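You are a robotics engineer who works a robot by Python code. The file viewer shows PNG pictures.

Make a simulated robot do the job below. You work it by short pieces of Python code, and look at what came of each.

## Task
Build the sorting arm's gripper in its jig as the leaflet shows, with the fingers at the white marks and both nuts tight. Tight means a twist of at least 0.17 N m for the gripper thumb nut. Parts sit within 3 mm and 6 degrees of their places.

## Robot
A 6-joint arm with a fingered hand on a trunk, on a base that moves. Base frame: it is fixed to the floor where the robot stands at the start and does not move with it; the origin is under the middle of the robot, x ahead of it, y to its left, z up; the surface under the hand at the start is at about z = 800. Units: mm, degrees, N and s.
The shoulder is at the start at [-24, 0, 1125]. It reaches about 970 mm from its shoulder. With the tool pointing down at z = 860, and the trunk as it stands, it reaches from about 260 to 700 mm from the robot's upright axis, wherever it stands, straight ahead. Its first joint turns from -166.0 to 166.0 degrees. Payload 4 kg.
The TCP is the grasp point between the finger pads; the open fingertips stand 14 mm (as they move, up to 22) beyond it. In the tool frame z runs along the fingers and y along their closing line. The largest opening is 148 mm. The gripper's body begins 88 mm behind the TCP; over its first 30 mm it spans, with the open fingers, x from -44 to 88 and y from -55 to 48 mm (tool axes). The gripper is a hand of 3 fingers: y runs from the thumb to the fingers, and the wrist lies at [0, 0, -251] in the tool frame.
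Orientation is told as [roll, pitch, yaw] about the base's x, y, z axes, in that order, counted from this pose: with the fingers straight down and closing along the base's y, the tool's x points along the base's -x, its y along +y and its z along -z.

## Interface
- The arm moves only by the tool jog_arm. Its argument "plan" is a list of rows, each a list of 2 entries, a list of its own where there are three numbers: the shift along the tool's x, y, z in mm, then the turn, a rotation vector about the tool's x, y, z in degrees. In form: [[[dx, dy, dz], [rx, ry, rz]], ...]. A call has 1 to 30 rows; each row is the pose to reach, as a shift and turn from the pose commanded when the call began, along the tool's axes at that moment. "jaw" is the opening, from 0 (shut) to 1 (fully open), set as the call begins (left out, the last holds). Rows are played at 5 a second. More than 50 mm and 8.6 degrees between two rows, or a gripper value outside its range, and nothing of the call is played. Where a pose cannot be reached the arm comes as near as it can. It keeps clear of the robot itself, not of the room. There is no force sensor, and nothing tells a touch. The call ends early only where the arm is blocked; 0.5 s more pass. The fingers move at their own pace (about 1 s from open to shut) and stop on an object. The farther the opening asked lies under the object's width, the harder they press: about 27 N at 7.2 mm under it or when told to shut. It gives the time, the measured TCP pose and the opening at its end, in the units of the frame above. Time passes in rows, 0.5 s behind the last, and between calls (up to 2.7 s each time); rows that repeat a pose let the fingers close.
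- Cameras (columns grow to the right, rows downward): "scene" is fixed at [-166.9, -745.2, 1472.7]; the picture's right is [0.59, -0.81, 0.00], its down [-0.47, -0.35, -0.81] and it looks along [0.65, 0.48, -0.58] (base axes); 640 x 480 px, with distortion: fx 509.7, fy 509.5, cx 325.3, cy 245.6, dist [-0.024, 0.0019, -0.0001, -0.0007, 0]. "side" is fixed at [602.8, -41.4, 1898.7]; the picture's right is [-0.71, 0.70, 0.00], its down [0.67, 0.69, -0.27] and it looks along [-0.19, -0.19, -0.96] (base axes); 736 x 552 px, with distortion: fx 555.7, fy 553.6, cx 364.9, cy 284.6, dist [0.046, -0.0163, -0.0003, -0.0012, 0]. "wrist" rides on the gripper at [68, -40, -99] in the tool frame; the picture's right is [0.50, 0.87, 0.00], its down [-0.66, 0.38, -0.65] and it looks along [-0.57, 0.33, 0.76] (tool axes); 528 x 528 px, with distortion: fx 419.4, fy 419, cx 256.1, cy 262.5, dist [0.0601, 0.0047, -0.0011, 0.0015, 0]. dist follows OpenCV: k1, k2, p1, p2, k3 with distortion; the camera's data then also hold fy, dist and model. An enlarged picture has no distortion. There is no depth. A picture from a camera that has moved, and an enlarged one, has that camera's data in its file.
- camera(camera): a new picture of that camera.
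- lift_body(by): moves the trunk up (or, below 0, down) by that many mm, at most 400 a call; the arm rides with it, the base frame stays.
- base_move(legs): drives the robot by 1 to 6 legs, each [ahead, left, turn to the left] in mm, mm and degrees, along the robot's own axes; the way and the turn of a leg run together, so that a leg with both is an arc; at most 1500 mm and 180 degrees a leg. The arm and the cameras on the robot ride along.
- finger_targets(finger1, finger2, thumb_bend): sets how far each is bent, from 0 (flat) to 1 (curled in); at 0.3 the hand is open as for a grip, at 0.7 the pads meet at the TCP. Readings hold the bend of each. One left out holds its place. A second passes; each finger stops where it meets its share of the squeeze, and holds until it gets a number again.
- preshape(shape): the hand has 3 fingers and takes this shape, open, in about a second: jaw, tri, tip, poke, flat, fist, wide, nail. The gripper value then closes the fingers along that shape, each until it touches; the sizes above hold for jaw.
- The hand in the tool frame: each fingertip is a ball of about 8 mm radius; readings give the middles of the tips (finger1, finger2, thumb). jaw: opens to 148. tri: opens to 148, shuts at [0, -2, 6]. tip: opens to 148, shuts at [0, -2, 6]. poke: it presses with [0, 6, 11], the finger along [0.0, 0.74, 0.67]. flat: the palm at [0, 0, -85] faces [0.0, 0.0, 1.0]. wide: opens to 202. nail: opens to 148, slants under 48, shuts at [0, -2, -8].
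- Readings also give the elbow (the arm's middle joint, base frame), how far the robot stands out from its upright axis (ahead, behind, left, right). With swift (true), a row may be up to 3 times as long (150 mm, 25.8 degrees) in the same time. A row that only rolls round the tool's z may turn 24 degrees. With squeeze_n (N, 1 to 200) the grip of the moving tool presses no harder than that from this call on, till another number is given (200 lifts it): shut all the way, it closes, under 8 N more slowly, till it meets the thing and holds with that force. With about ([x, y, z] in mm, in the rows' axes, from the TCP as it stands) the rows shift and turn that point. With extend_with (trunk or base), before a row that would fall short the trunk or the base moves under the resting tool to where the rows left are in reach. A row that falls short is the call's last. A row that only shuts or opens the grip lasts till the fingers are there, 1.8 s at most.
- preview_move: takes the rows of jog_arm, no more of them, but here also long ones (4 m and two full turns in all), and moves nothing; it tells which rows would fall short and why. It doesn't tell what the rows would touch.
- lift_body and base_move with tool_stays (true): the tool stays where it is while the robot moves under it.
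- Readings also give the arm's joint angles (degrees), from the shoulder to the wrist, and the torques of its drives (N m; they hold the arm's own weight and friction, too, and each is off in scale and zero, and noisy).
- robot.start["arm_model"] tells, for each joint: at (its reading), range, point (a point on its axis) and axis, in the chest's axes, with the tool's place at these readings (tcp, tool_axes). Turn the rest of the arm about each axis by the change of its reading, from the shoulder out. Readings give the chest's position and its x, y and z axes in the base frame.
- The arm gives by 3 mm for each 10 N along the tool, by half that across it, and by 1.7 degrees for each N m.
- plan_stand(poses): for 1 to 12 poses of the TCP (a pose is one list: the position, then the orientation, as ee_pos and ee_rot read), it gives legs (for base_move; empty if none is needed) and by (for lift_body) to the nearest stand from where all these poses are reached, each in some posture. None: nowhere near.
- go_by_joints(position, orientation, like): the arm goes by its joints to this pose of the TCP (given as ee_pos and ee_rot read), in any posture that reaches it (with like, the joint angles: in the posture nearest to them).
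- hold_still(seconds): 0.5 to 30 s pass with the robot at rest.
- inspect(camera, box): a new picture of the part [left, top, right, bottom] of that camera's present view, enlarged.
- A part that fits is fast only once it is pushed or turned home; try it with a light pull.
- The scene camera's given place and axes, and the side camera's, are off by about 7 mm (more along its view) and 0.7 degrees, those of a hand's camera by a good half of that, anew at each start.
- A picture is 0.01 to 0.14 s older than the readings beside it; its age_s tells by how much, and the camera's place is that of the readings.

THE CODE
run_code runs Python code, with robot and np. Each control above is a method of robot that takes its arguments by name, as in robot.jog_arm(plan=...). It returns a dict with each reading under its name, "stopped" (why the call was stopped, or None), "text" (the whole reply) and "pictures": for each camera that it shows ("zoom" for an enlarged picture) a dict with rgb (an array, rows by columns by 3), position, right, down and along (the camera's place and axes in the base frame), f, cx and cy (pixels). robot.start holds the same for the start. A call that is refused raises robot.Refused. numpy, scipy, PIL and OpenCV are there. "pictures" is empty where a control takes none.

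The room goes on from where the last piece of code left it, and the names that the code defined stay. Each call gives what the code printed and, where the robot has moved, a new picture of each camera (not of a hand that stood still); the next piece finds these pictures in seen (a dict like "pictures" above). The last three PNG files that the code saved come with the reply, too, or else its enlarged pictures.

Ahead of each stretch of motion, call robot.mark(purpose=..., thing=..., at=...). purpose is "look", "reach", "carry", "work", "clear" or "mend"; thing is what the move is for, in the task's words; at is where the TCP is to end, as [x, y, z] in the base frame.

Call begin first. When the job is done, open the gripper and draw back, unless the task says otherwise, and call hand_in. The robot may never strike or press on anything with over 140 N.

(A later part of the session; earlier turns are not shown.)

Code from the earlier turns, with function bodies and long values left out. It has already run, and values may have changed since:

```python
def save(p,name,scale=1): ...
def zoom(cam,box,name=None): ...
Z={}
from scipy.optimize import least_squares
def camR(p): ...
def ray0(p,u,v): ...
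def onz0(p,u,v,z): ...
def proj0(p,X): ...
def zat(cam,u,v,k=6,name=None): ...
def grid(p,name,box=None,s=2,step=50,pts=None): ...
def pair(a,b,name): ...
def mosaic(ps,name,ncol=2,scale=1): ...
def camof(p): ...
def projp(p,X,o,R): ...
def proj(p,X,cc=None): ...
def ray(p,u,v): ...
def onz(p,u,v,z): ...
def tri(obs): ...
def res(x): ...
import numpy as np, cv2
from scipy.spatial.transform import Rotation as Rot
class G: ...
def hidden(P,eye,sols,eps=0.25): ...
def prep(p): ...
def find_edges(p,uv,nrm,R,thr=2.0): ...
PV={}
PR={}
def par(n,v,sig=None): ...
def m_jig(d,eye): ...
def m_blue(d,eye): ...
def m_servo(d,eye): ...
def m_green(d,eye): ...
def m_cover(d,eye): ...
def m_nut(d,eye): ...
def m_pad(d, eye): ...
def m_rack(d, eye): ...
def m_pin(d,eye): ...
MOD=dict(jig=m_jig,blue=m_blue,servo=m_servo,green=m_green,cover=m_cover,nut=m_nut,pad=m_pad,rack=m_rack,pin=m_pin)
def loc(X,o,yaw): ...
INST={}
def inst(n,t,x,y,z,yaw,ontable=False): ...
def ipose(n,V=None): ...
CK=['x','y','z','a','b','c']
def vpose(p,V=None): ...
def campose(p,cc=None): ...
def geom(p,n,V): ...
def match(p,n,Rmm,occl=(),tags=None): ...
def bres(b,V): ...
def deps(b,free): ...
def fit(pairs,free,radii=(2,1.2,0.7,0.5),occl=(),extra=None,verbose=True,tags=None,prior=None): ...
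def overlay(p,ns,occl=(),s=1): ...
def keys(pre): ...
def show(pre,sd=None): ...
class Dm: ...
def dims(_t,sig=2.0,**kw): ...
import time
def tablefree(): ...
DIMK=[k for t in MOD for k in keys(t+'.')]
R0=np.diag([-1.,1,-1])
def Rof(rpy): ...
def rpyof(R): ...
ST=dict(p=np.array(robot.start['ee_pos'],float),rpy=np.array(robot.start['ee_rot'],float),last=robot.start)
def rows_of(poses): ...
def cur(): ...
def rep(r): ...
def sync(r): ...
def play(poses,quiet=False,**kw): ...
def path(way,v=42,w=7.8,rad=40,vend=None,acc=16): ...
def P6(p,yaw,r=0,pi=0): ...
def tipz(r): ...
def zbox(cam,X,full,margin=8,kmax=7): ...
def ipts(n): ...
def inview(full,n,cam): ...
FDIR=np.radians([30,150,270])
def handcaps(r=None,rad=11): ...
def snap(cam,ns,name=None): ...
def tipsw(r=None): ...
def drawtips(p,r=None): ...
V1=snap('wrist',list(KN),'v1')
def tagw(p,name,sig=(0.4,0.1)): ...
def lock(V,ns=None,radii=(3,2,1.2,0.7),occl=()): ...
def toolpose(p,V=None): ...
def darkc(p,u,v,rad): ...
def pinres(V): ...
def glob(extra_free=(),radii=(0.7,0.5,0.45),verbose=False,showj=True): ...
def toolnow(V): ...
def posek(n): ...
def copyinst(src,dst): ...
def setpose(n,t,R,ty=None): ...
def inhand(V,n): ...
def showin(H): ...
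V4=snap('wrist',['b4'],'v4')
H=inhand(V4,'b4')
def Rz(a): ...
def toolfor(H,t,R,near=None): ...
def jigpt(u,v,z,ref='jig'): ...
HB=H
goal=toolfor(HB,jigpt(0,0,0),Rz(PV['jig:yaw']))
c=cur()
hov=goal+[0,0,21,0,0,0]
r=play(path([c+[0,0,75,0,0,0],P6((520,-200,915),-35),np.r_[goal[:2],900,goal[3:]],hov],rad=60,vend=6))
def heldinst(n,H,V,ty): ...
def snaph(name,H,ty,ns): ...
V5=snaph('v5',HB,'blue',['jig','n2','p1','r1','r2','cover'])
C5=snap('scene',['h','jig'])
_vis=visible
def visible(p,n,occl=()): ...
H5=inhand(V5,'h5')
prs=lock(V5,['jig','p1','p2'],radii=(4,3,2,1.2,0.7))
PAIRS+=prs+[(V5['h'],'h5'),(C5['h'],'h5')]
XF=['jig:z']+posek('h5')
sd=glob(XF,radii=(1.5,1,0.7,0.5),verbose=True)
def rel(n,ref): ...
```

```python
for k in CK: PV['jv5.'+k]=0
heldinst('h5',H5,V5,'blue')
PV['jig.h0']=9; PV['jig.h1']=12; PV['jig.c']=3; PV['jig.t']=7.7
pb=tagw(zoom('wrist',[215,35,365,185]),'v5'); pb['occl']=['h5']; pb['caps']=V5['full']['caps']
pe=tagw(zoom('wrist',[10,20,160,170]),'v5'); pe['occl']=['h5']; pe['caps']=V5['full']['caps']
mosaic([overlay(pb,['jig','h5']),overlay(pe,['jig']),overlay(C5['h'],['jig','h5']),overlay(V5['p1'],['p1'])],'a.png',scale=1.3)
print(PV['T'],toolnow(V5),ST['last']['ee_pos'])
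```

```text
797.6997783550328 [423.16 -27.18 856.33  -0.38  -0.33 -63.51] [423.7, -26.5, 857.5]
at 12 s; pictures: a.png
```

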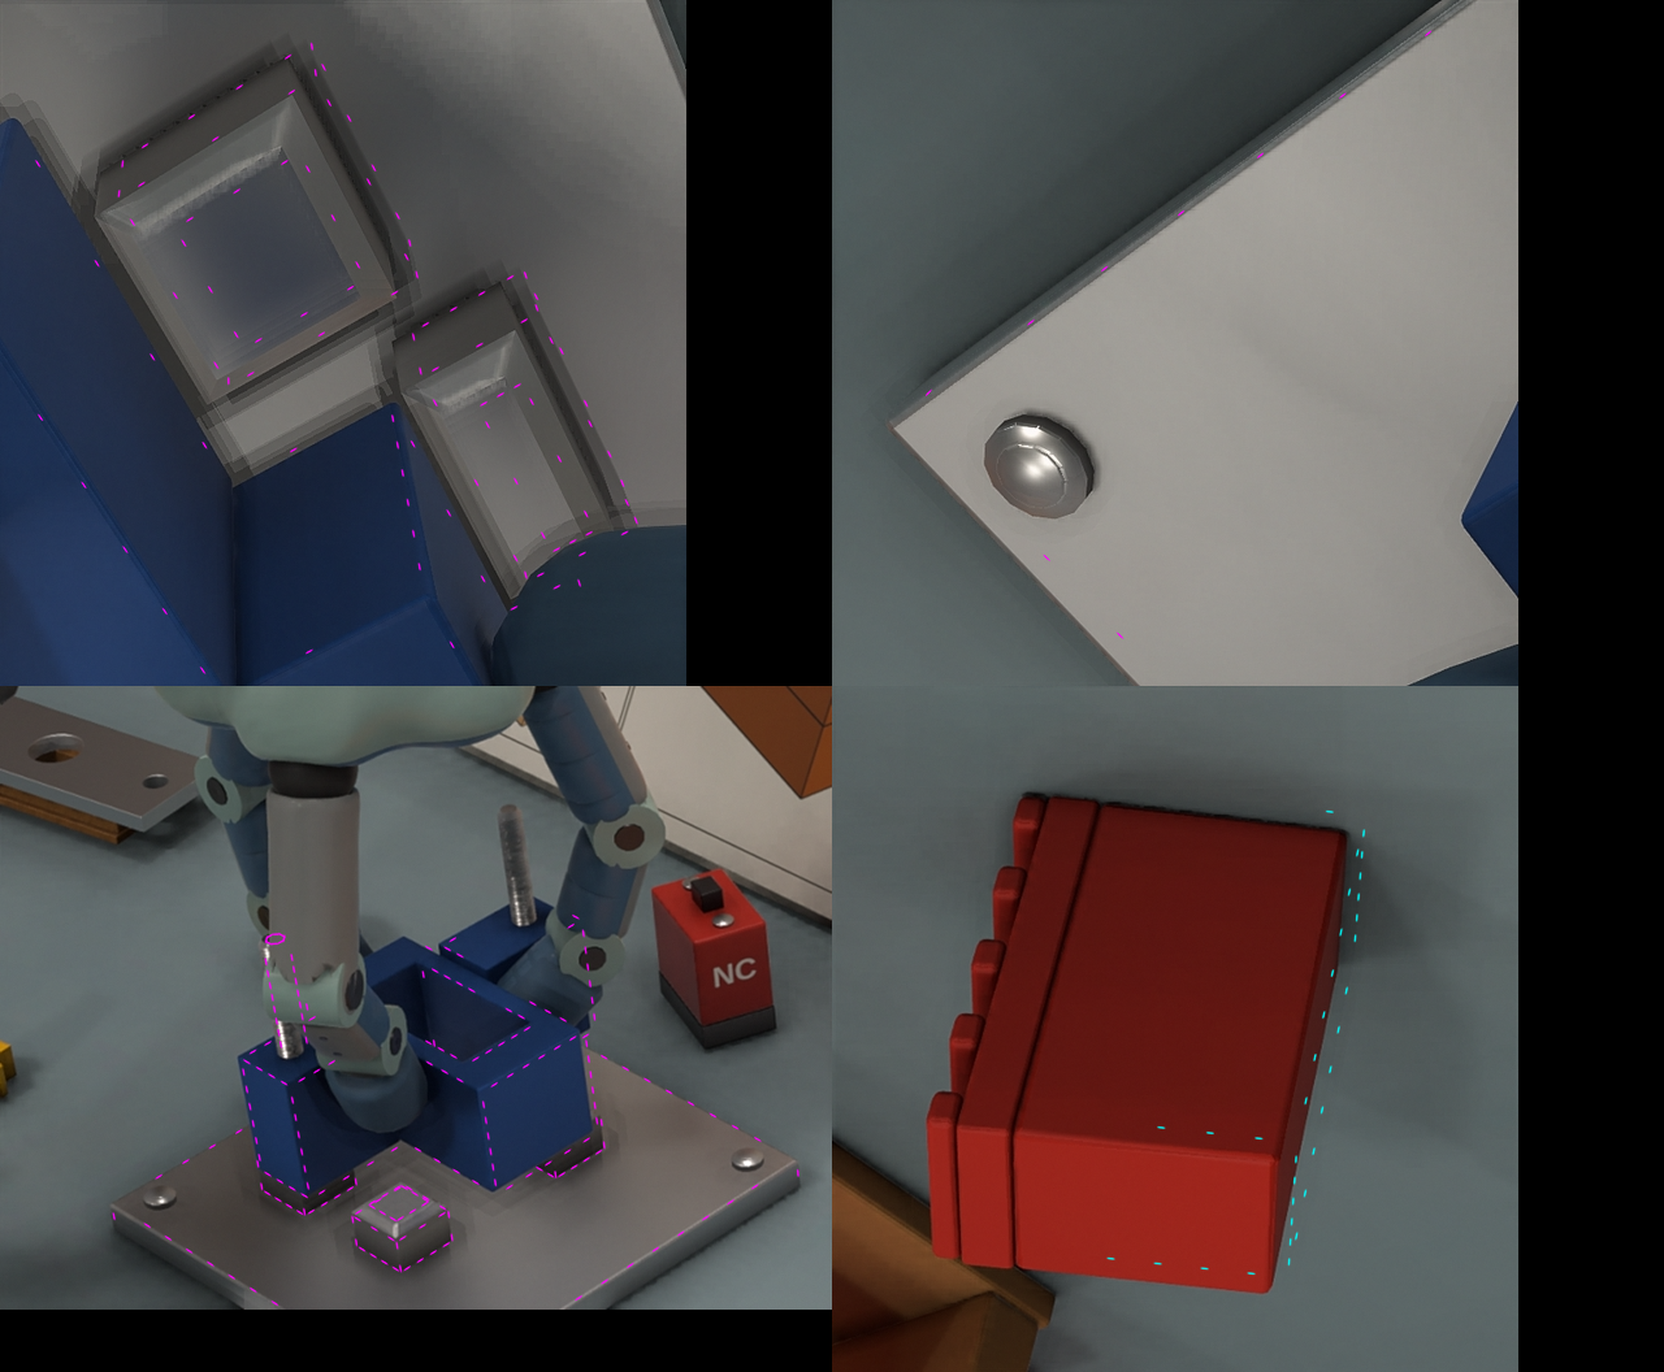

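```python
def fitpts(obs,free,prior=None,sig=1.5):
    prior=prior or {}
    def f(x):
        V={**PV,**dict(zip(free,x))}; r=[]
        for p,n,X,uv in obs:
            t,R=ipose(n,V); o,Rc=vpose(p,V); r+=list((projp(p,t+R@np.array(X,float),o,Rc)[0]-uv)/sig)
        return r+[(v-prior.get(k,PR[k])[0])/prior.get(k,PR[k])[1] for k,v in zip(free,x)]
    s=least_squares(f,[PV[k] for k in free]); PV.update(zip(free,s.x)); print('pt res',s.fun[:2*len(obs)]*sig)
k=1/1.3
fitpts([(pe,'jig',(65.4,-59.4,0),(47,329)),(pb,'jig',(-25.55,-32.5,0),(289*k,60*k)),(pb,'jig',(-25.55,-32.5,9),(294*k,96*k)),(pb,'jig',(-9.55,-32.5,9),(98*k,215*k)),(pb,'jig',(-25.55,-16.55,9),(394*k,298*k)),(pb,'jig',(-32.2,-9.9,0),(502*k,283*k)),(pb,'jig',(-32.2,-9.9,9),(515*k,330*k)),(pb,'jig',(-22.6,-9.9,9),(404*k,394*k))],keys('jv5.'),{'jv5.'+c:(0,3 if c in 'xyz' else .15) for c in CK}); show('jv5.')
PR['jig.h0']=(9,0.3); PR['jig.h1']=(12,0.3); PR['jig.c']=(3,0.3)
pr=[(pb,'jig'),(pe,'jig'),(V5['jig'],'jig'),(V5['p1'],'p1'),(V5['p2'],'p2')]
fit(pr,keys('jv5.'),radii=(1,0.7,0.5),prior={'jv5.'+c:(0,3 if c in 'xyz' else .15) for c in CK}); show('jv5.')
heldinst('h5',H5,V5,'blue'); fit([(V5['h'],'h5')],posek('h5'),radii=(1.5,1,0.6)); show('h5:')
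caps0=C5['h']['caps']
fit([(V5['h'],'h5'),(C5['h'],'h5'),(C5['jig'],'h5')],posek('h5'),radii=(1,0.6,0.5)); show('h5:'); print(rel('h5','jig'))
mosaic([overlay(pb,['jig','h5']),overlay(pe,['jig']),overlay(C5['h'],['jig','h5']),overlay(V5['p1'],['p1'])],'a.png',scale=1.3)
```

```text
pt res [-0.09 -0.08  0.52  0.35 -0.37 -0.04 -0.33  0.93  1.74 -1.05  0.43  1.98  0.92 -0.66 -2.82 -1.45]
jv5. x=-0.16 y=1.87 z=-0.31 a=-0.00 b=-0.02 c=-0.02
jig/wr:59,0.07 jig/wr:9,0.06 jig/wr:83,0.13 p1/wr:37,0.05 p2/wr:37,0.07
jv5. x=0.04 y=1.94 z=-0.61 a=-0.09 b=0.08 c=-0.09
h5/wr:128,0.04
h5: x=425.16 y=-23.06 z=825.37 yaw=-93.74 rx=0.69 ry=-0.58
h5/wr:128,0.07 h5/sc:97,0.12 h5/sc:96,0.11
h5: x=425.36 y=-23.11 z=825.31 yaw=-93.65 rx=0.77 ry=-0.55
[-1.39  1.99 19.9   0.77 -0.55 -0.35]
at 12 s; pictures: a.png
```

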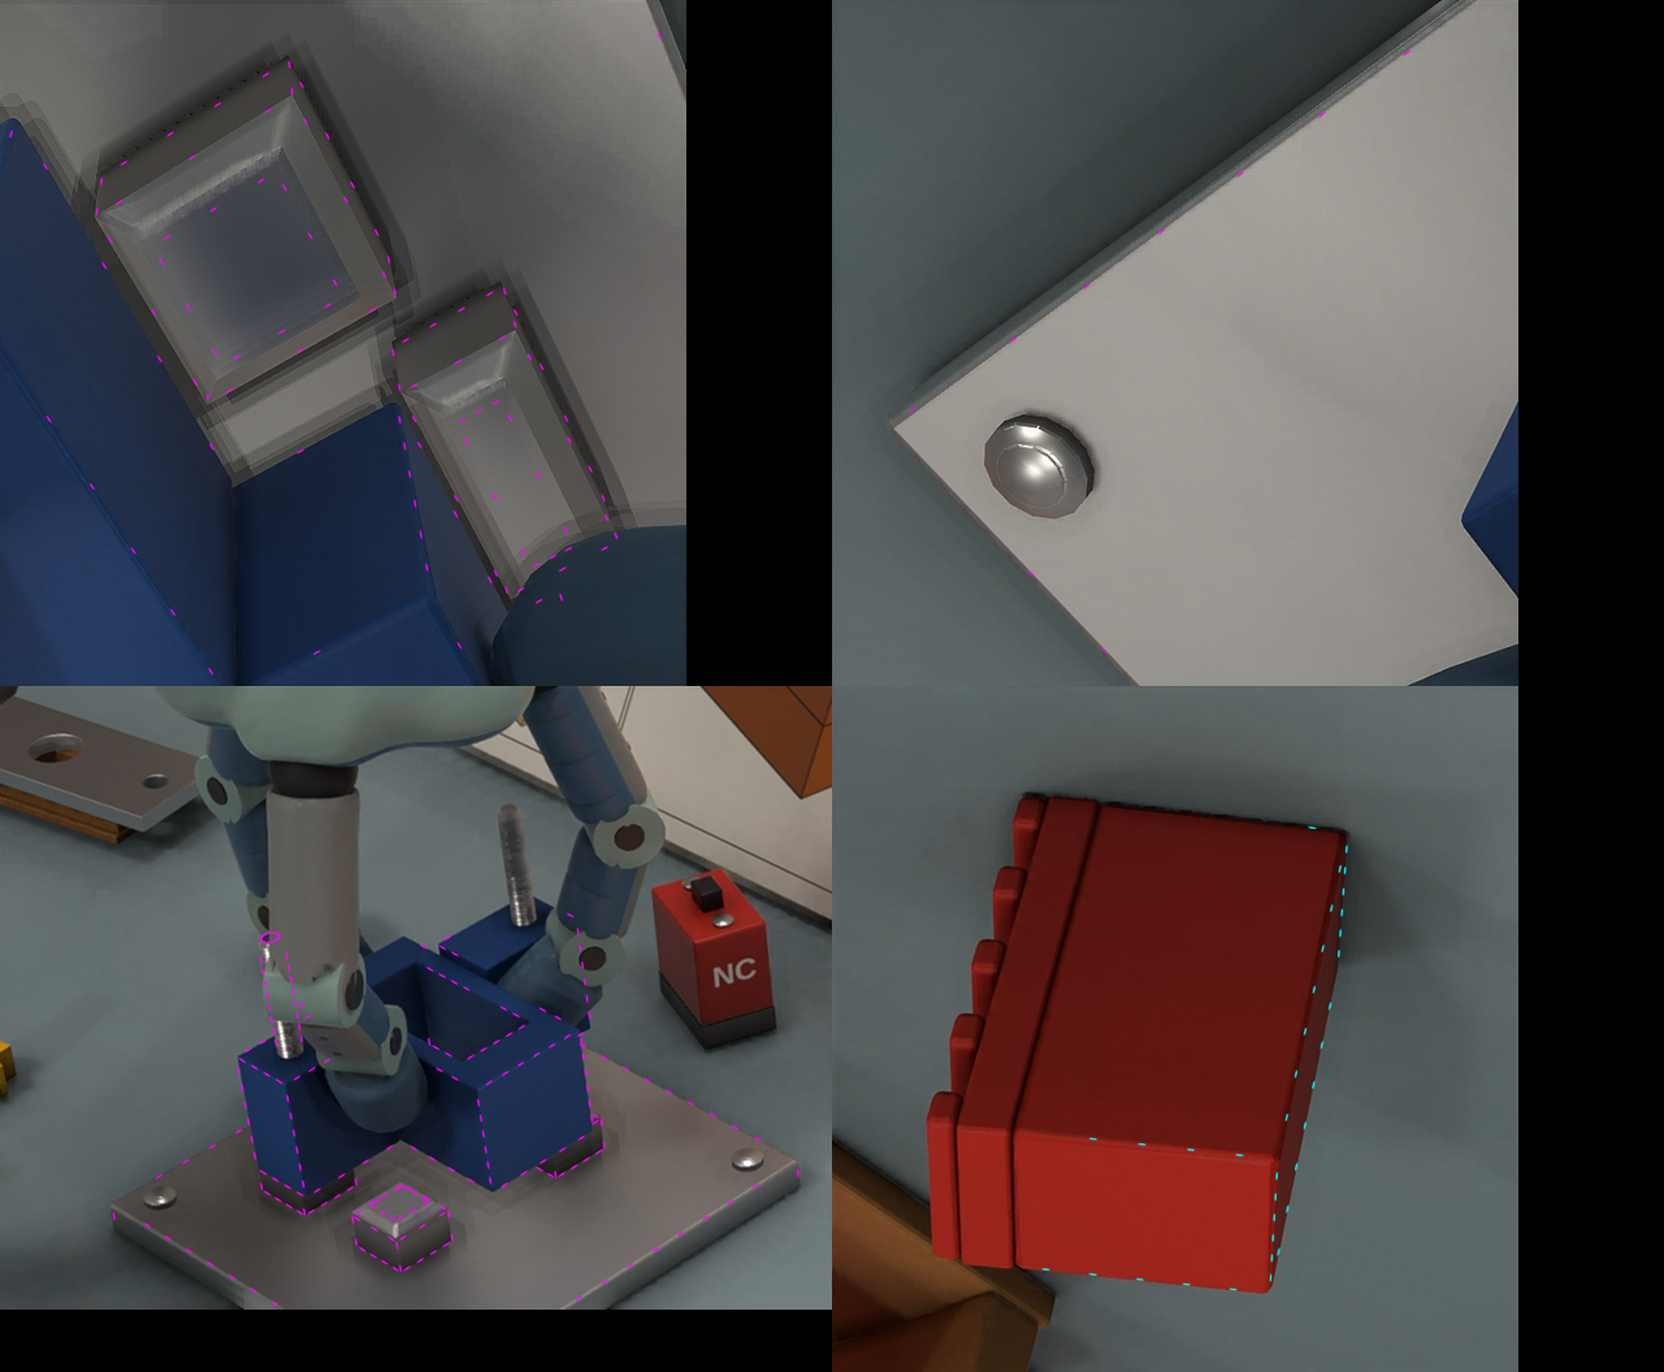

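```python
PAIRS+=[(pb,'jig'),(pe,'jig'),(C5['jig'],'h5')]
def glob(extra_free=(),radii=(0.6,0.5,0.45),verbose=False,showj=True,pw=4.0):
    jit=sorted({p['jit'] for p,n in PAIRS if p.get('jit')})
    sd=fit(PAIRS,keys('cam.')+['T']+DIMK+tablefree()+[j+k for j in jit for k in CK]+list(extra_free)+keys('pn.'),radii=radii,verbose=verbose,extra=lambda V:np.array(pinres(V))/pw)
    print('T',PV['T'],sd['T'])
    for c in ('scene','side','wrist'): show('cam.'+c,sd)
    if showj:
        for j in jit: show(j)
    return sd
sd=glob(XF); print(np.array(pinres(PV)).reshape(-1,2).T); show('pn.')
show('jig:',sd); show('jig.')
print('rel',rel('h5','jig')); showin(inhand(V5,'h5')); print('tool',toolnow(V5),toolnow(V5)-cur())
H=inhand(V5,'h5'); print('tips in part',(np.array(ST['last']['fingertips'])-H[0])@H[1])
save(overlay(C5['h'],['jig','h5']),'a.png',0.6)
```

```text
T 797.5636634581753 1.83706994238294
cam.scene x=-5.08(0.99) y=5.03(1.52) z=-2.06(1.25) a=0.87(0.02) b=-0.34(0.05) c=-0.07(0.03)
cam.side x=0.61(0.76) y=0.47(0.90) z=8.45(1.82) a=0.37(0.03) b=-0.09(0.04) c=0.03(0.05)
cam.wrist x=0.22(0.42) y=0.75(1.23) z=-3.62(1.42) a=0.10(0.05) b=-0.17(0.06) c=0.09(0.06)
jv0. x=-0.46 y=-0.19 z=0.31 a=-0.09 b=-0.05 c=0.05
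jv1. x=-0.33 y=-0.05 z=-0.20 a=0.01 b=0.06 c=-0.00
jv2. x=0.10 y=-0.11 z=0.07 a=-0.00 b=-0.02 c=-0.04
jv3. x=0.42 y=0.32 z=0.21 a=0.01 b=-0.02 c=0.01
jv5. x=0.13 y=0.25 z=-0.45 a=0.07 b=0.01 c=-0.05
[[-0.18  0.   -0.09  0.98 -3.15  0.03 -1.02 -3.22 -0.21  0.02 -0.29 -0.04]
 [ 0.14  3.1  -0.01  1.11 -1.31  1.17  3.69  3.67  0.04 -0.03  0.13 -0.04]]
pn. m2r=64.31 m2z=-44.61 d2r=59.15 d2z=-9.09 m0r=67.21 m0z=-46.46 d0r=78.62 d0z=-13.94 ms=10.73 ds=8.43 m2tr=65.43 m2tz=-44.74 d2tr=51.06 d2tz=-12.52 m0tr=67.74 m0tz=-45.26 d0tr=78.31 d0tz=-13.57
jig: x=422.02(0.46) y=-24.91(0.43) z=7.97(0.09) yaw=-93.26(0.07) rx=0.00 ry=0.00
jig. u0=49.26 u1=65.30 v=59.33 t=6.00 ka=9.48 kb=25.53 kc=16.54 kd=32.50 e0=22.61 e1=32.07 ev=9.96 h0=9.85 h1=11.93 c=2.57
rel [-1.28  1.96 20.12  0.72 -0.38 -0.46]
in hand [ 2.65  2.27 30.2 ] tilt/yaw [  0.89   0.03 -30.15]
tool [423.3  -26.93 855.88  -0.36  -0.26 -63.57] [-0.76 -0.05  0.38 -0.13 -0.14  0.08]
tips in part [[-26.36   0.85  25.48]
 [ 15.23  20.84  25.19]
 [ 15.94 -21.99  25.55]]
at 12 s; pictures: a.png
```

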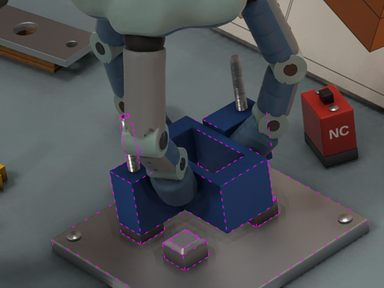

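```python
def correct(V,h,ref,tgt,yaw=0,tilt=True):
    """commanded pose that takes the held instance h to tgt in ref's frame"""
    H=inhand(V,h); tr,Rr=ipose(ref); Rg=Rz(PV[ref+':yaw']+yaw)
    if not tilt:
        R=ipose(h)[1]; Rg=Rz(PV[ref+':yaw']+yaw-PV[h+':yaw'])@R
    return cur()+toolfor(H,tr+Rr@np.array(tgt,float),Rg)-toolnow(V)
def measure(name,H,ty,refs,radii=(1.5,1,0.6,0.5),scene=True,free=None,out='a.png',hprior=(1.5,1.5)):
    V=snaph(name,H,ty,refs); h='h'+name; copyinst('h',h); V[h]=V.pop('h')
    for p in V.values(): p['occl']=[h]+list(refs)
    pri={k:(PV[k],hprior[0] if k[-1] in 'xyz' and k[-2]==':' else hprior[1]) for k in posek(h)}
    fr=free and [h+':'+k for k in free] or posek(h)
    fit([(V[h],h)],fr,radii=radii,prior=pri,verbose=False); H=inhand(V,h)
    prs=[(V[n],n) for n in refs if n in V]; j=V['full']['jit']
    fit(prs,keys(j),radii=radii,verbose=False); heldinst(h,H,V,ty)
    pri={k:(PV[k],v[1]) for k,v in pri.items()}
    prs+=[(V[h],h)]; ims=[overlay(V[h],[h]+list(refs))]
    if scene:
        C=snap('scene',[h]); 
        if h in C: C[h]['occl']=[h]+list(refs); prs+=[(C[h],h)]; V['scene']=C[h]
    sd=fit(prs,keys(j)+fr,radii=radii[-2:],prior=pri)
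    ims=[overlay(V[h],[h]+list(refs))]+([overlay(V['scene'],[h]+list(refs))] if 'scene' in V else [])
    mosaic(ims,out); V['h']=h; V['prs']=prs
    show(j); showin(inhand(V,h)); print('tool-cmd',toolnow(V)-cur(),'rel to',refs[0],rel(h,refs[0]))
    return V,inhand(V,h)
HB=inhand(V5,'h5'); q=correct(V5,'h5','jig',(0,0,14)); print(q-cur())
r=play([cur()+(q-cur())*[.8,.8,.4,.8,.8,.8],q])
V6,HB=measure('v6',HB,'blue',['jig'])
```

```text
[-1.64 -1.39 -6.14 -0.43  0.69  0.46]
t=12.5 stopped: None pos [422.2, -29.1, 849.7] rot [-0.5, 0.5, -63.1] cmd [422.42 -28.27 849.36  -0.65   0.57 -63.19] gap 37.2 bend [0.58, 0.61, 0.61]
   tips [[25.2, 15.9, 4.7], [-20.9, 13.1, 5.6], [0.1, -25.1, 5.0]] q [-11.7, 27.4, 0.0, 124.6, -3.2, 21.1, -12.2] tq [0.66, -17.02, 0.46, -2.82, -0.04, 0.19, -0.04]
jig/wr:81,0.17 hv6/wr:132,0.05 hv6/sc:99,0.10
jv6. x=-1.03 y=0.39 z=-1.10 a=-0.04 b=-0.01 c=0.05
in hand [ 2.84  2.12 29.98] tilt/yaw [  0.74   0.04 -30.27]
tool-cmd [-0.55 -0.18 -0.09  0.22 -0.15  0.14] rel to jig [-0.06  0.14 13.77  0.15  0.18 -0.06]
at 13 s; pictures: scene, wrist, side, a.png
```

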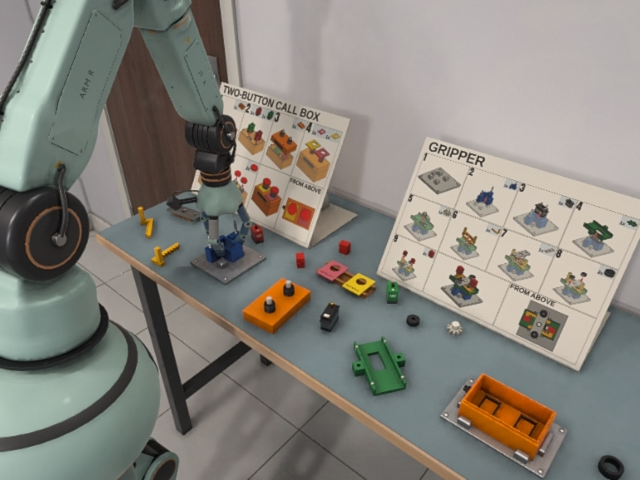

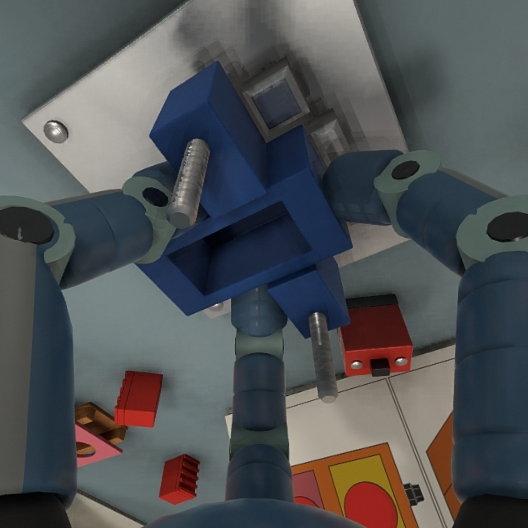

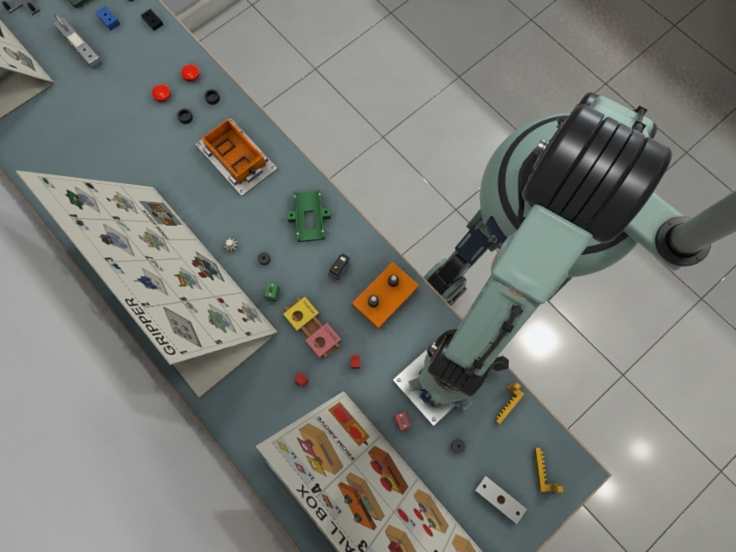

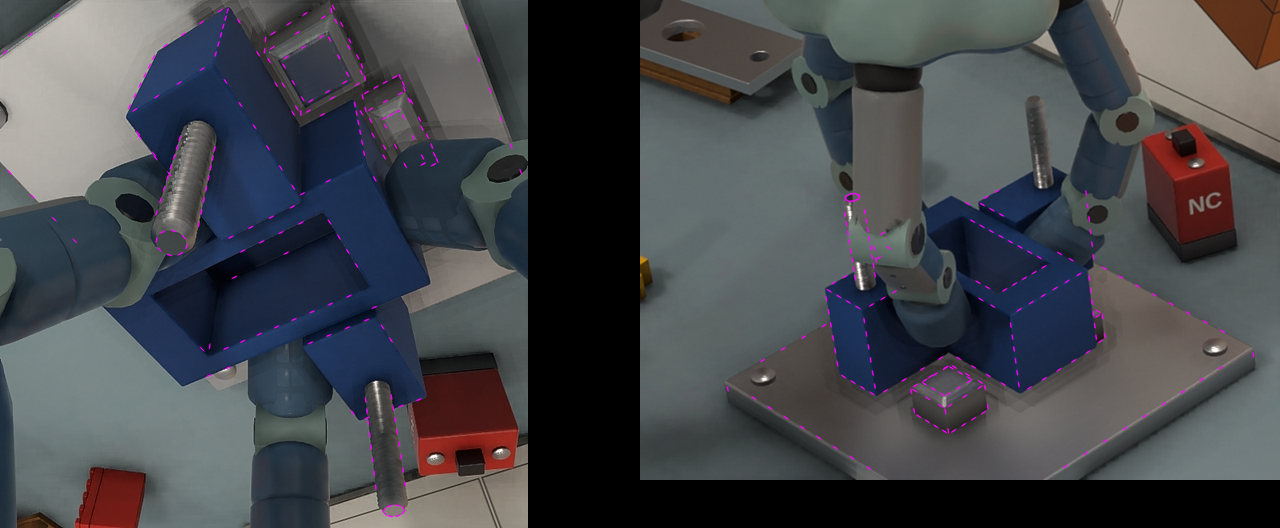

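```python
c=cur()
r=play([c+[0,0,-d,0,0,0] for d in (4,8,12,14.6)])
V7,HB=measure('v7',HB,'blue',['jig'])
```

```text
t=13.6 stopped: None pos [422.8, -29.0, 836.0] rot [-0.4, 0.5, -63.1] cmd [422.42 -28.27 834.76  -0.65   0.57 -63.19] gap 37.1 bend [0.58, 0.61, 0.61]
   tips [[25.2, 15.9, 4.7], [-20.9, 13.1, 5.6], [0.1, -25.1, 5.0]] q [-11.7, 29.5, 0.0, 124.3, -3.6, 19.3, -11.9] tq [0.06, -16.36, 0.3, -2.52, -0.06, -0.11, 0.04]
jig/wr:82,0.12 hv7/wr:127,0.06 hv7/sc:96,0.11
jv7. x=-0.51 y=-1.22 z=-0.43 a=-0.07 b=0.00 c=0.07
in hand [ 2.65  2.45 30.03] tilt/yaw [  0.62  -0.06 -30.24]
tool-cmd [-0.53 -0.36  1.02  0.22 -0.11  0.18] rel to jig [0.1  0.54 0.22 0.01 0.12 0.01]
at 14 s; pictures: scene, wrist, side, a.png
```

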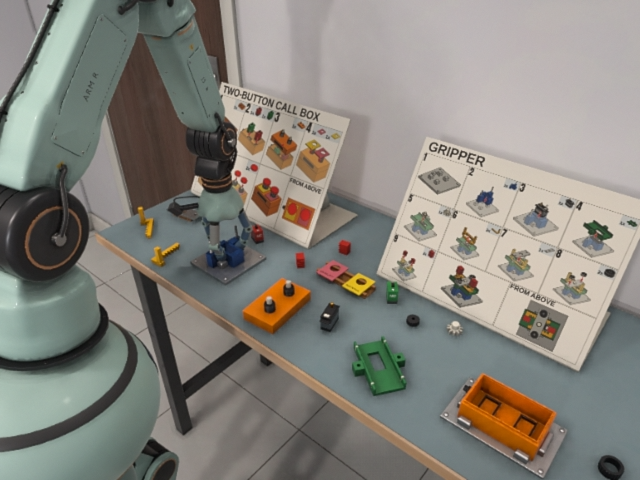

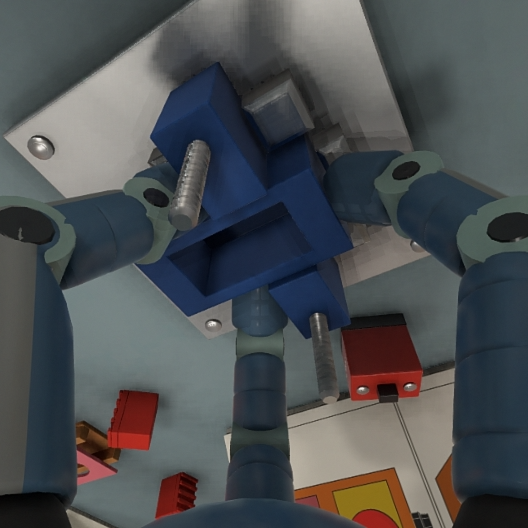

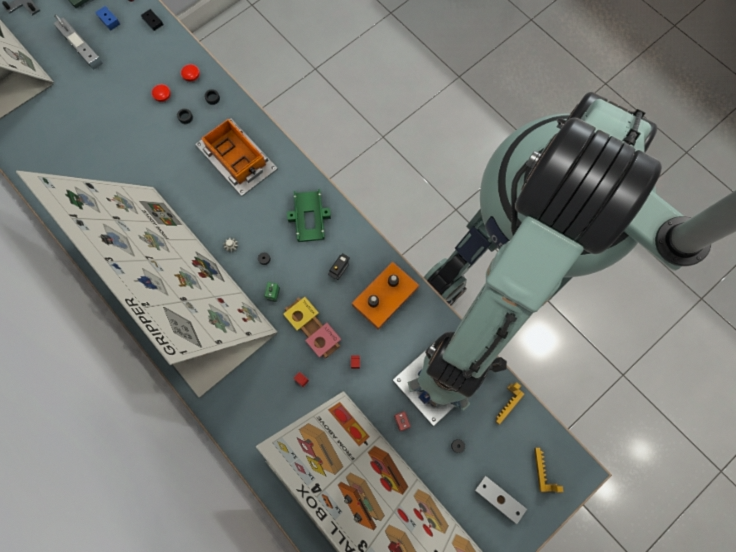

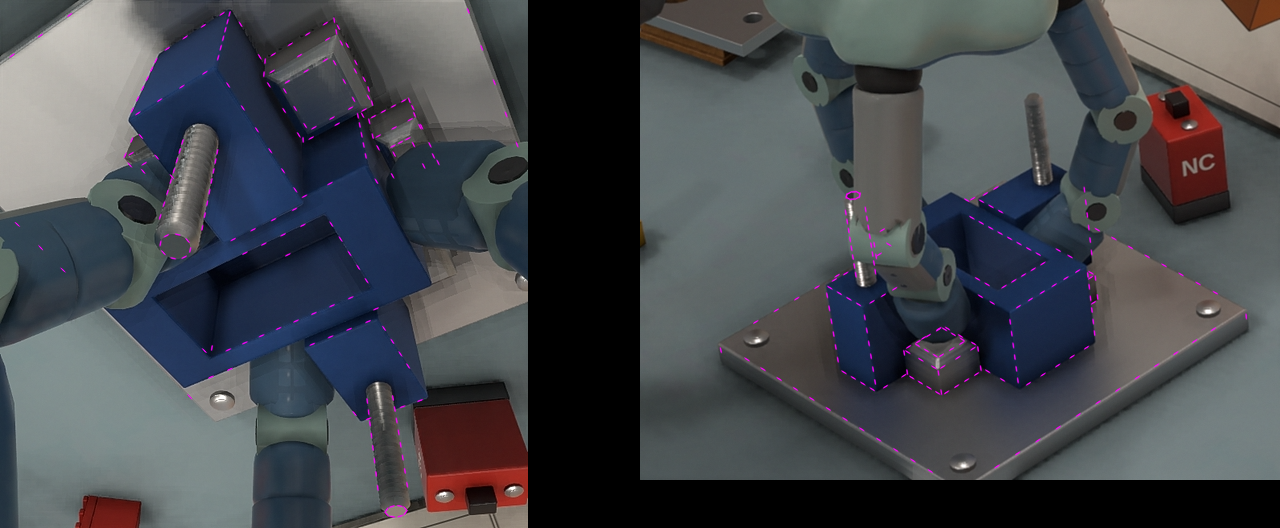

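```python
def partpt(n,X):
    t,R=ipose(n); return t+R@np.array(X,float)
gs=P6(partpt('servo',(4,0,28.2+6)),PV['servo:yaw']+180-150); gs[5]=(gs[5]+180)%360-180; print(gs)
robot.mark(purpose='clear',thing='blue gripper base',at=[422,-28,900])
c=cur()
r=play([c,c+[0,0,1,0,0,0]]+[P6((c[0],c[1],z),c[5]) for z in (850,875)],jaw=0.40,quiet=True)
robot.mark(purpose='reach',thing='servo',at=list(gs[:3].round(1)))
r=play(path([P6((c[0],c[1]-5,925),c[5]-3),P6((gs[0],gs[1]+20,915),gs[5]+4),gs+[0,0,42,0,0,0]],rad=45,vend=8))
V8=snap('wrist',['servo','green','n1','pin'],'v8'); print(V8.keys())
prs=lock(V8,radii=(2,1.2,0.7,0.5)); print('tool-cmd',toolnow(V8)-cur())
copyinst('hv7','B')
CB=snap('scene',['B']); SB=snap('side',['B'])
for p in (CB['B'],SB['B']): p['occl']=['jig']
fit([(CB['B'],'B'),(SB['B'],'B')],posek('B'),radii=(1,0.6,0.5)); print('base in jig',rel('B','jig'))
mosaic([overlay(V8['servo'],'servo'),overlay(CB['B'],'B'),overlay(SB['B'],['B','jig'])],'a.png',3,scale=0.8)
```

```text
[ 400.74 -327.56  831.76    0.      0.   -137.1 ]
t=18.5 stopped: None pos [401.3, -326.8, 875.9] rot [0.0, 0.1, -137.1] cmd [ 400.74 -327.56  873.76    0.      0.   -137.1 ] gap 60.5 bend [0.54, 0.54, 0.54]
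   tips [[33.7, 18.9, 5.2], [-33.8, 18.8, 6.2], [-0.2, -37.7, 5.6]] q [30.7, 26.9, 0.0, 119.6, 8.4, 27.1, 9.3] tq [1.77, -17.7, -0.06, -3.12, -0.1, 0.18, 0.05]
dict_keys(['full', 'servo', 'green', 'n1', 'pin'])
servo/wr:111,0.08 green/wr:155,0.05
jv8. x=-1.81 y=-0.09 z=0.51 a=-0.06 b=0.04 c=0.01
tool-cmd [-1.21 -1.11  1.    0.1  -0.15 -0.13]
B/sc:177,0.06 B/si:153,0.10
base in jig [ 0.19  0.5   0.18  0.01 -0.09 -0.06]
at 19 s; pictures: scene, wrist, side, a.png
```

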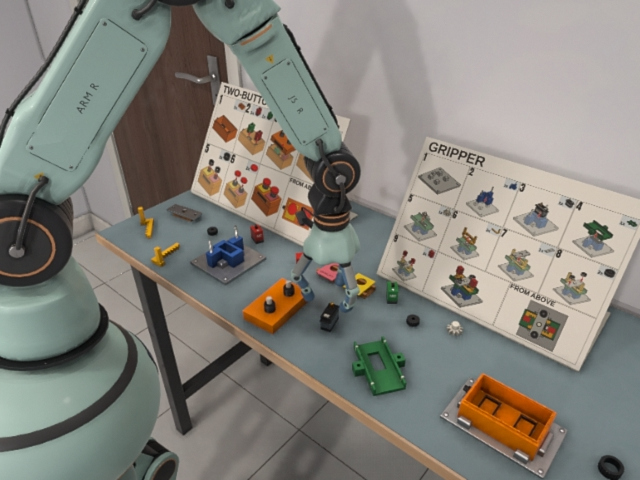

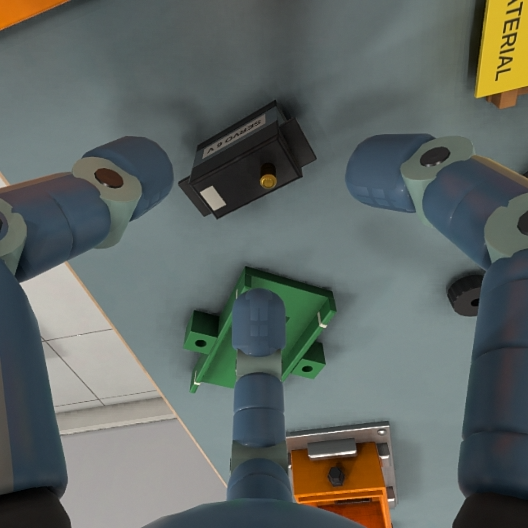

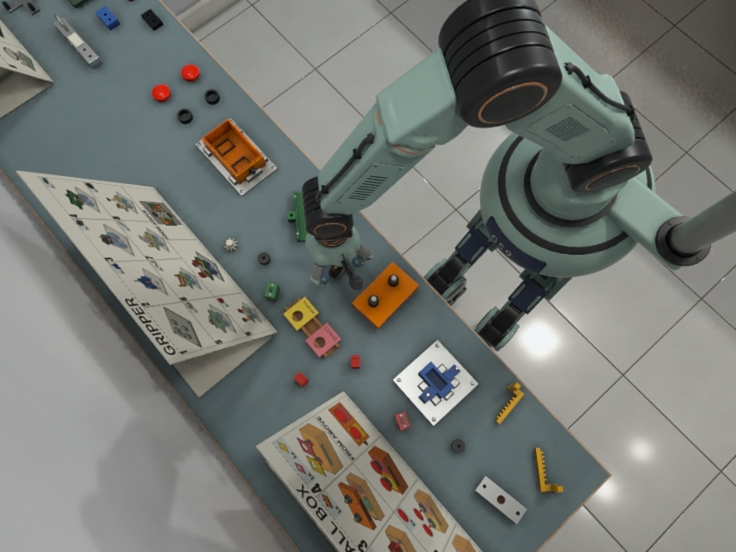

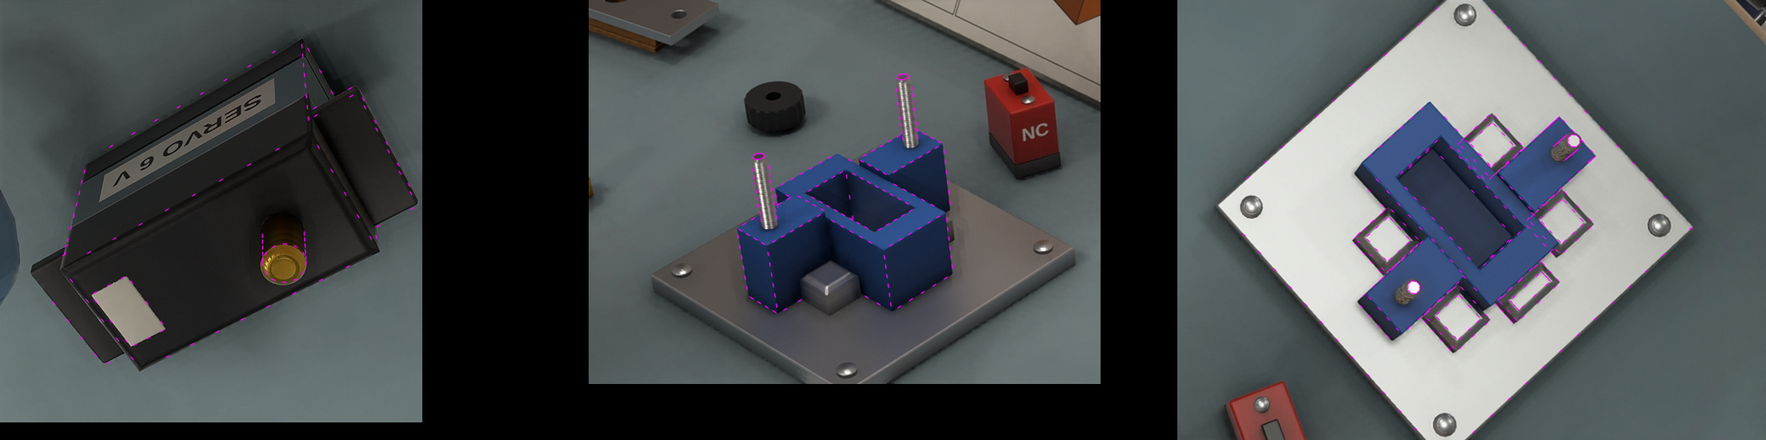

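```python
PAIRS+=[(V8[n],n) for n in ('servo','green')]+[(V7['jig'],'jig'),(V7['hv7'],'hv7'),(V7['scene'],'hv7'),(CB['B'],'B'),(SB['B'],'B')]
XF+=posek('hv7')+posek('B')
t0=time.time(); sd=glob(XF); print(time.time()-t0)
for t in ('servo','green','blue'): show(t+'.')
show('servo:',sd); print(rel('B','jig')); print('tool-cmd',toolnow(V8)-cur())
mosaic([overlay(V8['servo'],'servo'),overlay(V8['green'],'green')],'a.png',2,scale=1.3)
```

```text
T 797.4549234358377 1.8305951683479815
cam.scene x=-4.38(0.78) y=4.81(1.50) z=-1.77(1.16) a=0.87(0.02) b=-0.34(0.04) c=-0.07(0.03)
cam.side x=0.27(0.67) y=0.45(0.80) z=8.27(1.80) a=0.34(0.03) b=-0.11(0.03) c=0.04(0.05)
cam.wrist x=-0.27(0.25) y=1.24(1.20) z=-3.06(1.39) a=0.09(0.05) b=-0.17(0.06) c=0.09(0.06)
jv0. x=-0.52 y=-0.36 z=0.32 a=-0.11 b=-0.05 c=0.05
jv1. x=-0.38 y=-0.22 z=-0.14 a=-0.00 b=0.07 c=-0.01
jv2. x=0.17 y=-0.06 z=0.10 a=0.01 b=-0.02 c=-0.04
jv3. x=0.52 y=0.40 z=0.21 a=0.02 b=-0.03 c=0.01
jv5. x=0.64 y=0.86 z=-0.48 a=0.10 b=-0.00 c=-0.05
jv7. x=-0.17 y=-0.65 z=-0.31 a=-0.01 b=0.03 c=-0.00
jv8. x=-0.31 y=0.15 z=0.28 a=-0.06 b=0.01 c=0.02
8.795112371444702
servo. u0=9.90 u1=29.80 w=10.02 h=35.64 c=1.61 el=6.85 ew=9.31 e0=26.13 e1=28.61 l0=21.94 l1=28.06 lw=5.05 sr=2.96 sh=45.33
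green. L=54.99 w=28.04 wi=24.03 h=16.55 t=6.53 aw=8.86 av=44.97 ah=17.18 sv=36.01 hr=3.45 m=41.34 mw=1.15 p0=10.76 p1=30.83 pw=10.79
blue. u0=21.95 u1=41.79 w=15.94 h=29.56 p0=10.44 p1=30.47 pw=10.48 pz=3.01 aw=8.91 av=44.92 ah=32.50 sv=36.01 sr=2.96 sh=64.88 st=1.95
servo: x=405.32(0.27) y=-326.97(0.24) z=0.00 yaw=-167.09(0.10) rx=0.00 ry=0.00
[ 0.19  0.5   0.2   0.03 -0.09 -0.06]
tool-cmd [ 0.29 -0.87  0.77  0.12 -0.12 -0.12]
at 19 s; pictures: a.png
```

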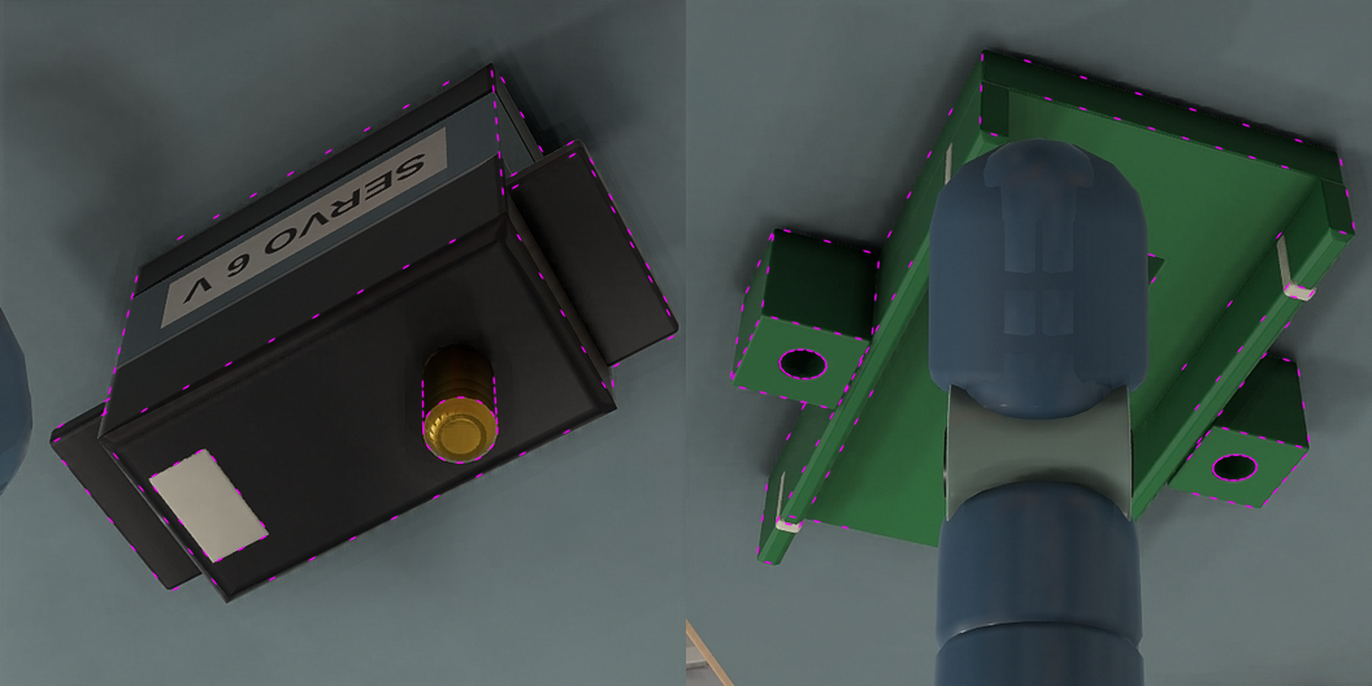

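```python
def m_servo(d,eye):
    g=G(); c=d.c
    g.rect(-d.u0,d.u1,-d.w,d.w,d.zb,[8,5,8,5]); g.verts([(-d.u0,-d.w),(d.u1,-d.w),(d.u1,d.w),(-d.u0,d.w)],1,d.h-c,8); g.solid(-d.u0,d.u1,-d.w,d.w,0,d.h-c)
    g.rect(-d.u0,d.u1,-d.w,d.w,d.h-c,[8,5,8,5]); g.solid(-d.u0+c,d.u1-c,-d.w+c,d.w-c,0,d.h)
    for a,b in ((-d.u0,-d.u0-d.el),(d.u1,d.u1+d.el)):
        for z in (d.e0,d.e1): g.loop([(a,-d.ew),(b,-d.ew),(b,d.ew),(a,d.ew)],z,[2,5,2],False)
        g.solid(a,b,-d.ew,d.ew,d.e0,d.e1)
    g.rect(d.l0,d.l1,-d.lw,d.lw,d.h,4)
    g.cur='shaft'; g.cylsil(0,0,d.sr,d.h,d.sh-1,eye,5); g.circ(0,0,d.sh-1,d.sr,12)
    return g
MOD['servo']=m_servo; par('servo.zb',1.0,1); DIMK.append('servo.zb'); PR['servo.u0']=(10,0.1); PR['servo.u1']=(30,0.1); PV['servo.c']=1.0
fit([(p,n) for p,n in PAIRS if n=='servo'],keys('servo.')+['servo:x','servo:y','servo:yaw'],radii=(0.7,0.5,0.4)); show('servo.')
gs=P6(partpt('servo',(4,0,28.3+6)),PV['servo:yaw']+30)-[0.3,-0.7,0.7,0,0,0]; print(gs)
r=play(path([gs],v=24,acc=12,vend=5))
V9=snap('wrist',['servo'],'v9'); lock(V9,radii=(1.5,1,0.6))
t,R=ipose('servo'); tt,Rt=toolpose(V9['full']); print('tcp in part',R.T@(tt-t))
r=play([cur()],jaw=0,squeeze_n=12)
V10=snap('wrist',['servo'],'v10'); copyinst('servo','s10')
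fit([(V10['servo'],'s10')],posek('s10'),radii=(2.5,1.5,1,0.6,0.5)); HS=inhand(V10,'s10'); showin(HS); print(rel('s10','servo'),'tips in part',(np.array(r['fingertips'])-HS[0])@HS[1])
save(drawtips({**V10['servo'],'rgb':overlay(V10['servo'],'s10')}),'a.png')
```

```text
servo/si:114,0.07 servo/sc:121,0.08 servo/wr:118,0.03
servo. u0=9.98 u1=29.94 w=10.00 h=35.64 c=1.63 el=6.74 ew=9.32 e0=26.13 e1=28.63 l0=21.96 l1=28.08 lw=5.05 sr=2.96 sh=45.33 zb=1.33
[ 401.14 -327.14  831.05    0.      0.   -137.06]
t=19.8 stopped: None pos [402.3, -329.0, 831.4] rot [0.1, 0.1, -137.0] cmd [ 401.14 -327.14  831.05    0.      0.   -137.06] gap 60.5 bend [0.54, 0.54, 0.54]
   tips [[33.7, 18.9, 5.2], [-33.8, 18.8, 6.2], [-0.2, -37.7, 5.6]] q [30.2, 32.9, 0.0, 119.1, 10.1, 21.5, 7.7] tq [2.44, -17.51, 0.4, -2.83, 0.09, 0.12, -0.07]
servo/wr:105,0.06
jv9. x=0.10 y=1.02 z=0.26 a=0.11 b=0.07 c=-0.02
tcp in part [ 3.67  0.89 33.44]
t=22.0 stopped: None pos [402.0, -329.0, 831.5] rot [0.1, 0.0, -137.0] cmd [ 401.14 -327.14  831.05    0.      0.   -137.06] gap 27.4 bend [0.62, 0.67, 0.62]
   tips [[21.0, 12.4, 5.0], [-12.2, 8.5, 5.4], [-0.6, -21.1, 5.2]] q [30.2, 32.9, 0.0, 119.1, 10.1, 21.6, 7.8] tq [2.26, -17.37, -0.09, -3.4, 0.04, 0.15, 0.0]
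s10/wr:33,0.10
in hand [ 3.28 -1.19 30.58] tilt/yaw [  1.64  -4.47 -32.04]
[ 2.12 -0.75  2.7   1.93 -4.46 -2.07] tips in part [[-20.17   2.9   27.17]
 [  9.92  17.12  24.  ]
 [ 15.79 -14.12  24.64]]
at 22 s; pictures: scene, wrist, side, a.png
```

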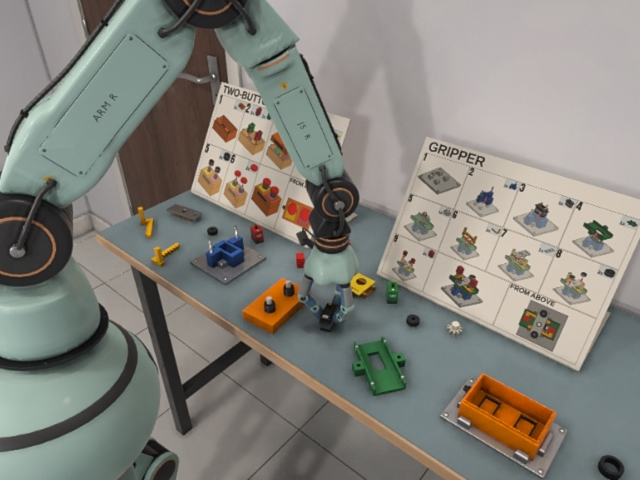

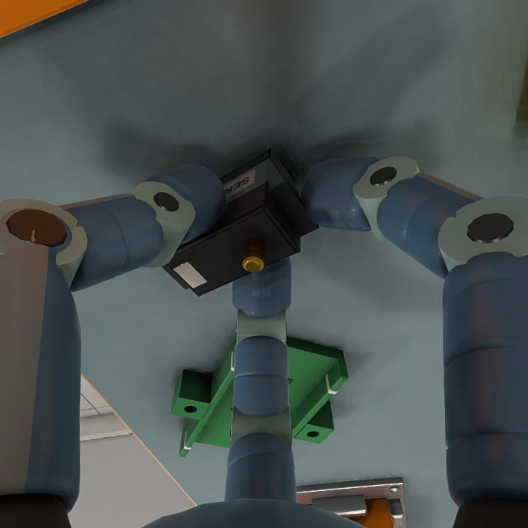

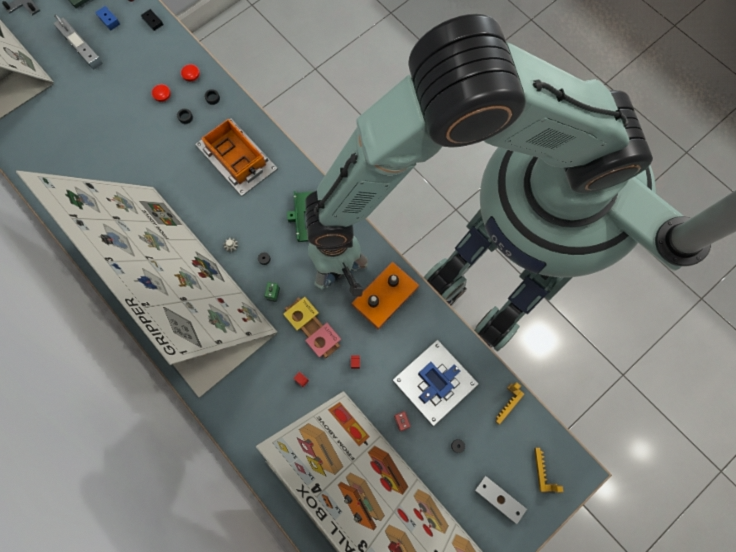

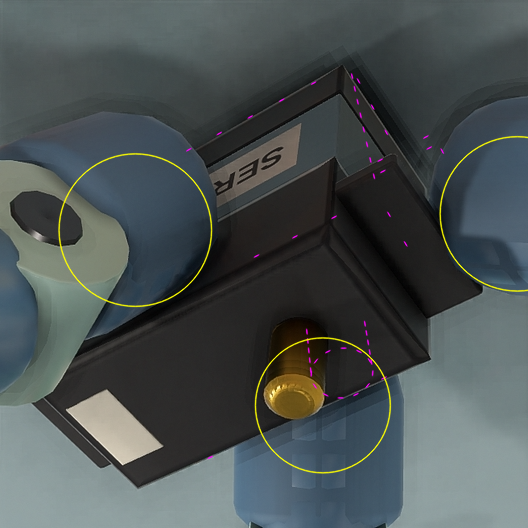

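```python
def handcaps(r=None):
    r=r or ST['last']; R=Rof(r['ee_rot']); p=np.array(r['ee_pos']); out=[]
    for i,(t,a) in enumerate(zip(r['fingertips'],FDIR)):
        t=np.array(t,float); e=np.array([np.cos(a),np.sin(a),0]); rr=t@e
        ph=np.radians(np.interp(rr,[8,22,45,82],[62,55,38,-10] if i<2 else [45,35,16,-8]))
        k=t+20*(np.sin(ph)*e+[0,0,-np.cos(ph)]); m=np.interp(rr,[8,22,45,82],[47,55,65,67])*e+[0,0,np.interp(rr,[8,22,45,82],[-33,-37,-44,-46])]; b=38*e+[0,0,-88]
        t2=t+0.12*(k-t)
        out+=[(p+R@t2,p+R@k,10.8),(p+R@k,p+R@m,10),(p+R@m,p+R@b,12)]
    return out
def drawcaps(p):
    im=p['rgb'].copy(); o,R=vpose(p)
    for a,b,r in p['caps']:
        for t in (a,b):
            uv=proj(p,t)[0]; rad=r*p['f']/((t-o)@R[2]); cv2.circle(im,tuple((uv*16).round().astype(int)),int(rad*16),(255,255,0),1,cv2.LINE_AA,4)
    return im
for p in V10.values(): p['caps']=handcaps()
p=V10['servo']; h=35.64
fitpts([(p,'s10',X,uv) for X,uv in [((28,-5,h),(66,409)),((22,-5,h),(106,390)),((22,5,h),(163,447)),((28,5,h),(123,466)),((0,0,45.3),(294,399)),((-10,10,34),(430,360)),((30,10,34),(138,488)),((-10,-10,1.3),(343,65)),((-16.7,9.3,28.6),(482,291))]],posek('s10'))
C10=snap('scene',['s10'])
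fit([(p,'s10'),(C10['s10'],'s10')],posek('s10'),radii=(1,0.6,0.5)); HS=inhand(V10,'s10'); showin(HS); print(rel('s10','servo'),'tips in part',(np.array(r['fingertips'])-HS[0])@HS[1])
mosaic([overlay(p,'s10'),overlay(C10['s10'],'s10'),drawcaps(V10['full']),drawcaps(C10['s10'])],'a.png')
```

```text
pt res [-0.65  0.84  0.65 -0.91  0.03 -0.33 -0.71 -0.36 -1.14  1.66  1.57 -4.72  0.34 -0.03 -0.55  0.82  0.47  2.95]
s10/wr:90,0.08 s10/sc:100,0.22
in hand [ 3.86 -0.88 30.93] tilt/yaw [  1.06   3.59 -27.25]
[ 1.46 -0.77  2.35  1.36  3.59  2.77] tips in part [[-22.9    4.41  24.46]
 [  8.36  16.17  25.81]
 [ 11.59 -15.44  26.8 ]]
at 22 s; pictures: a.png
```

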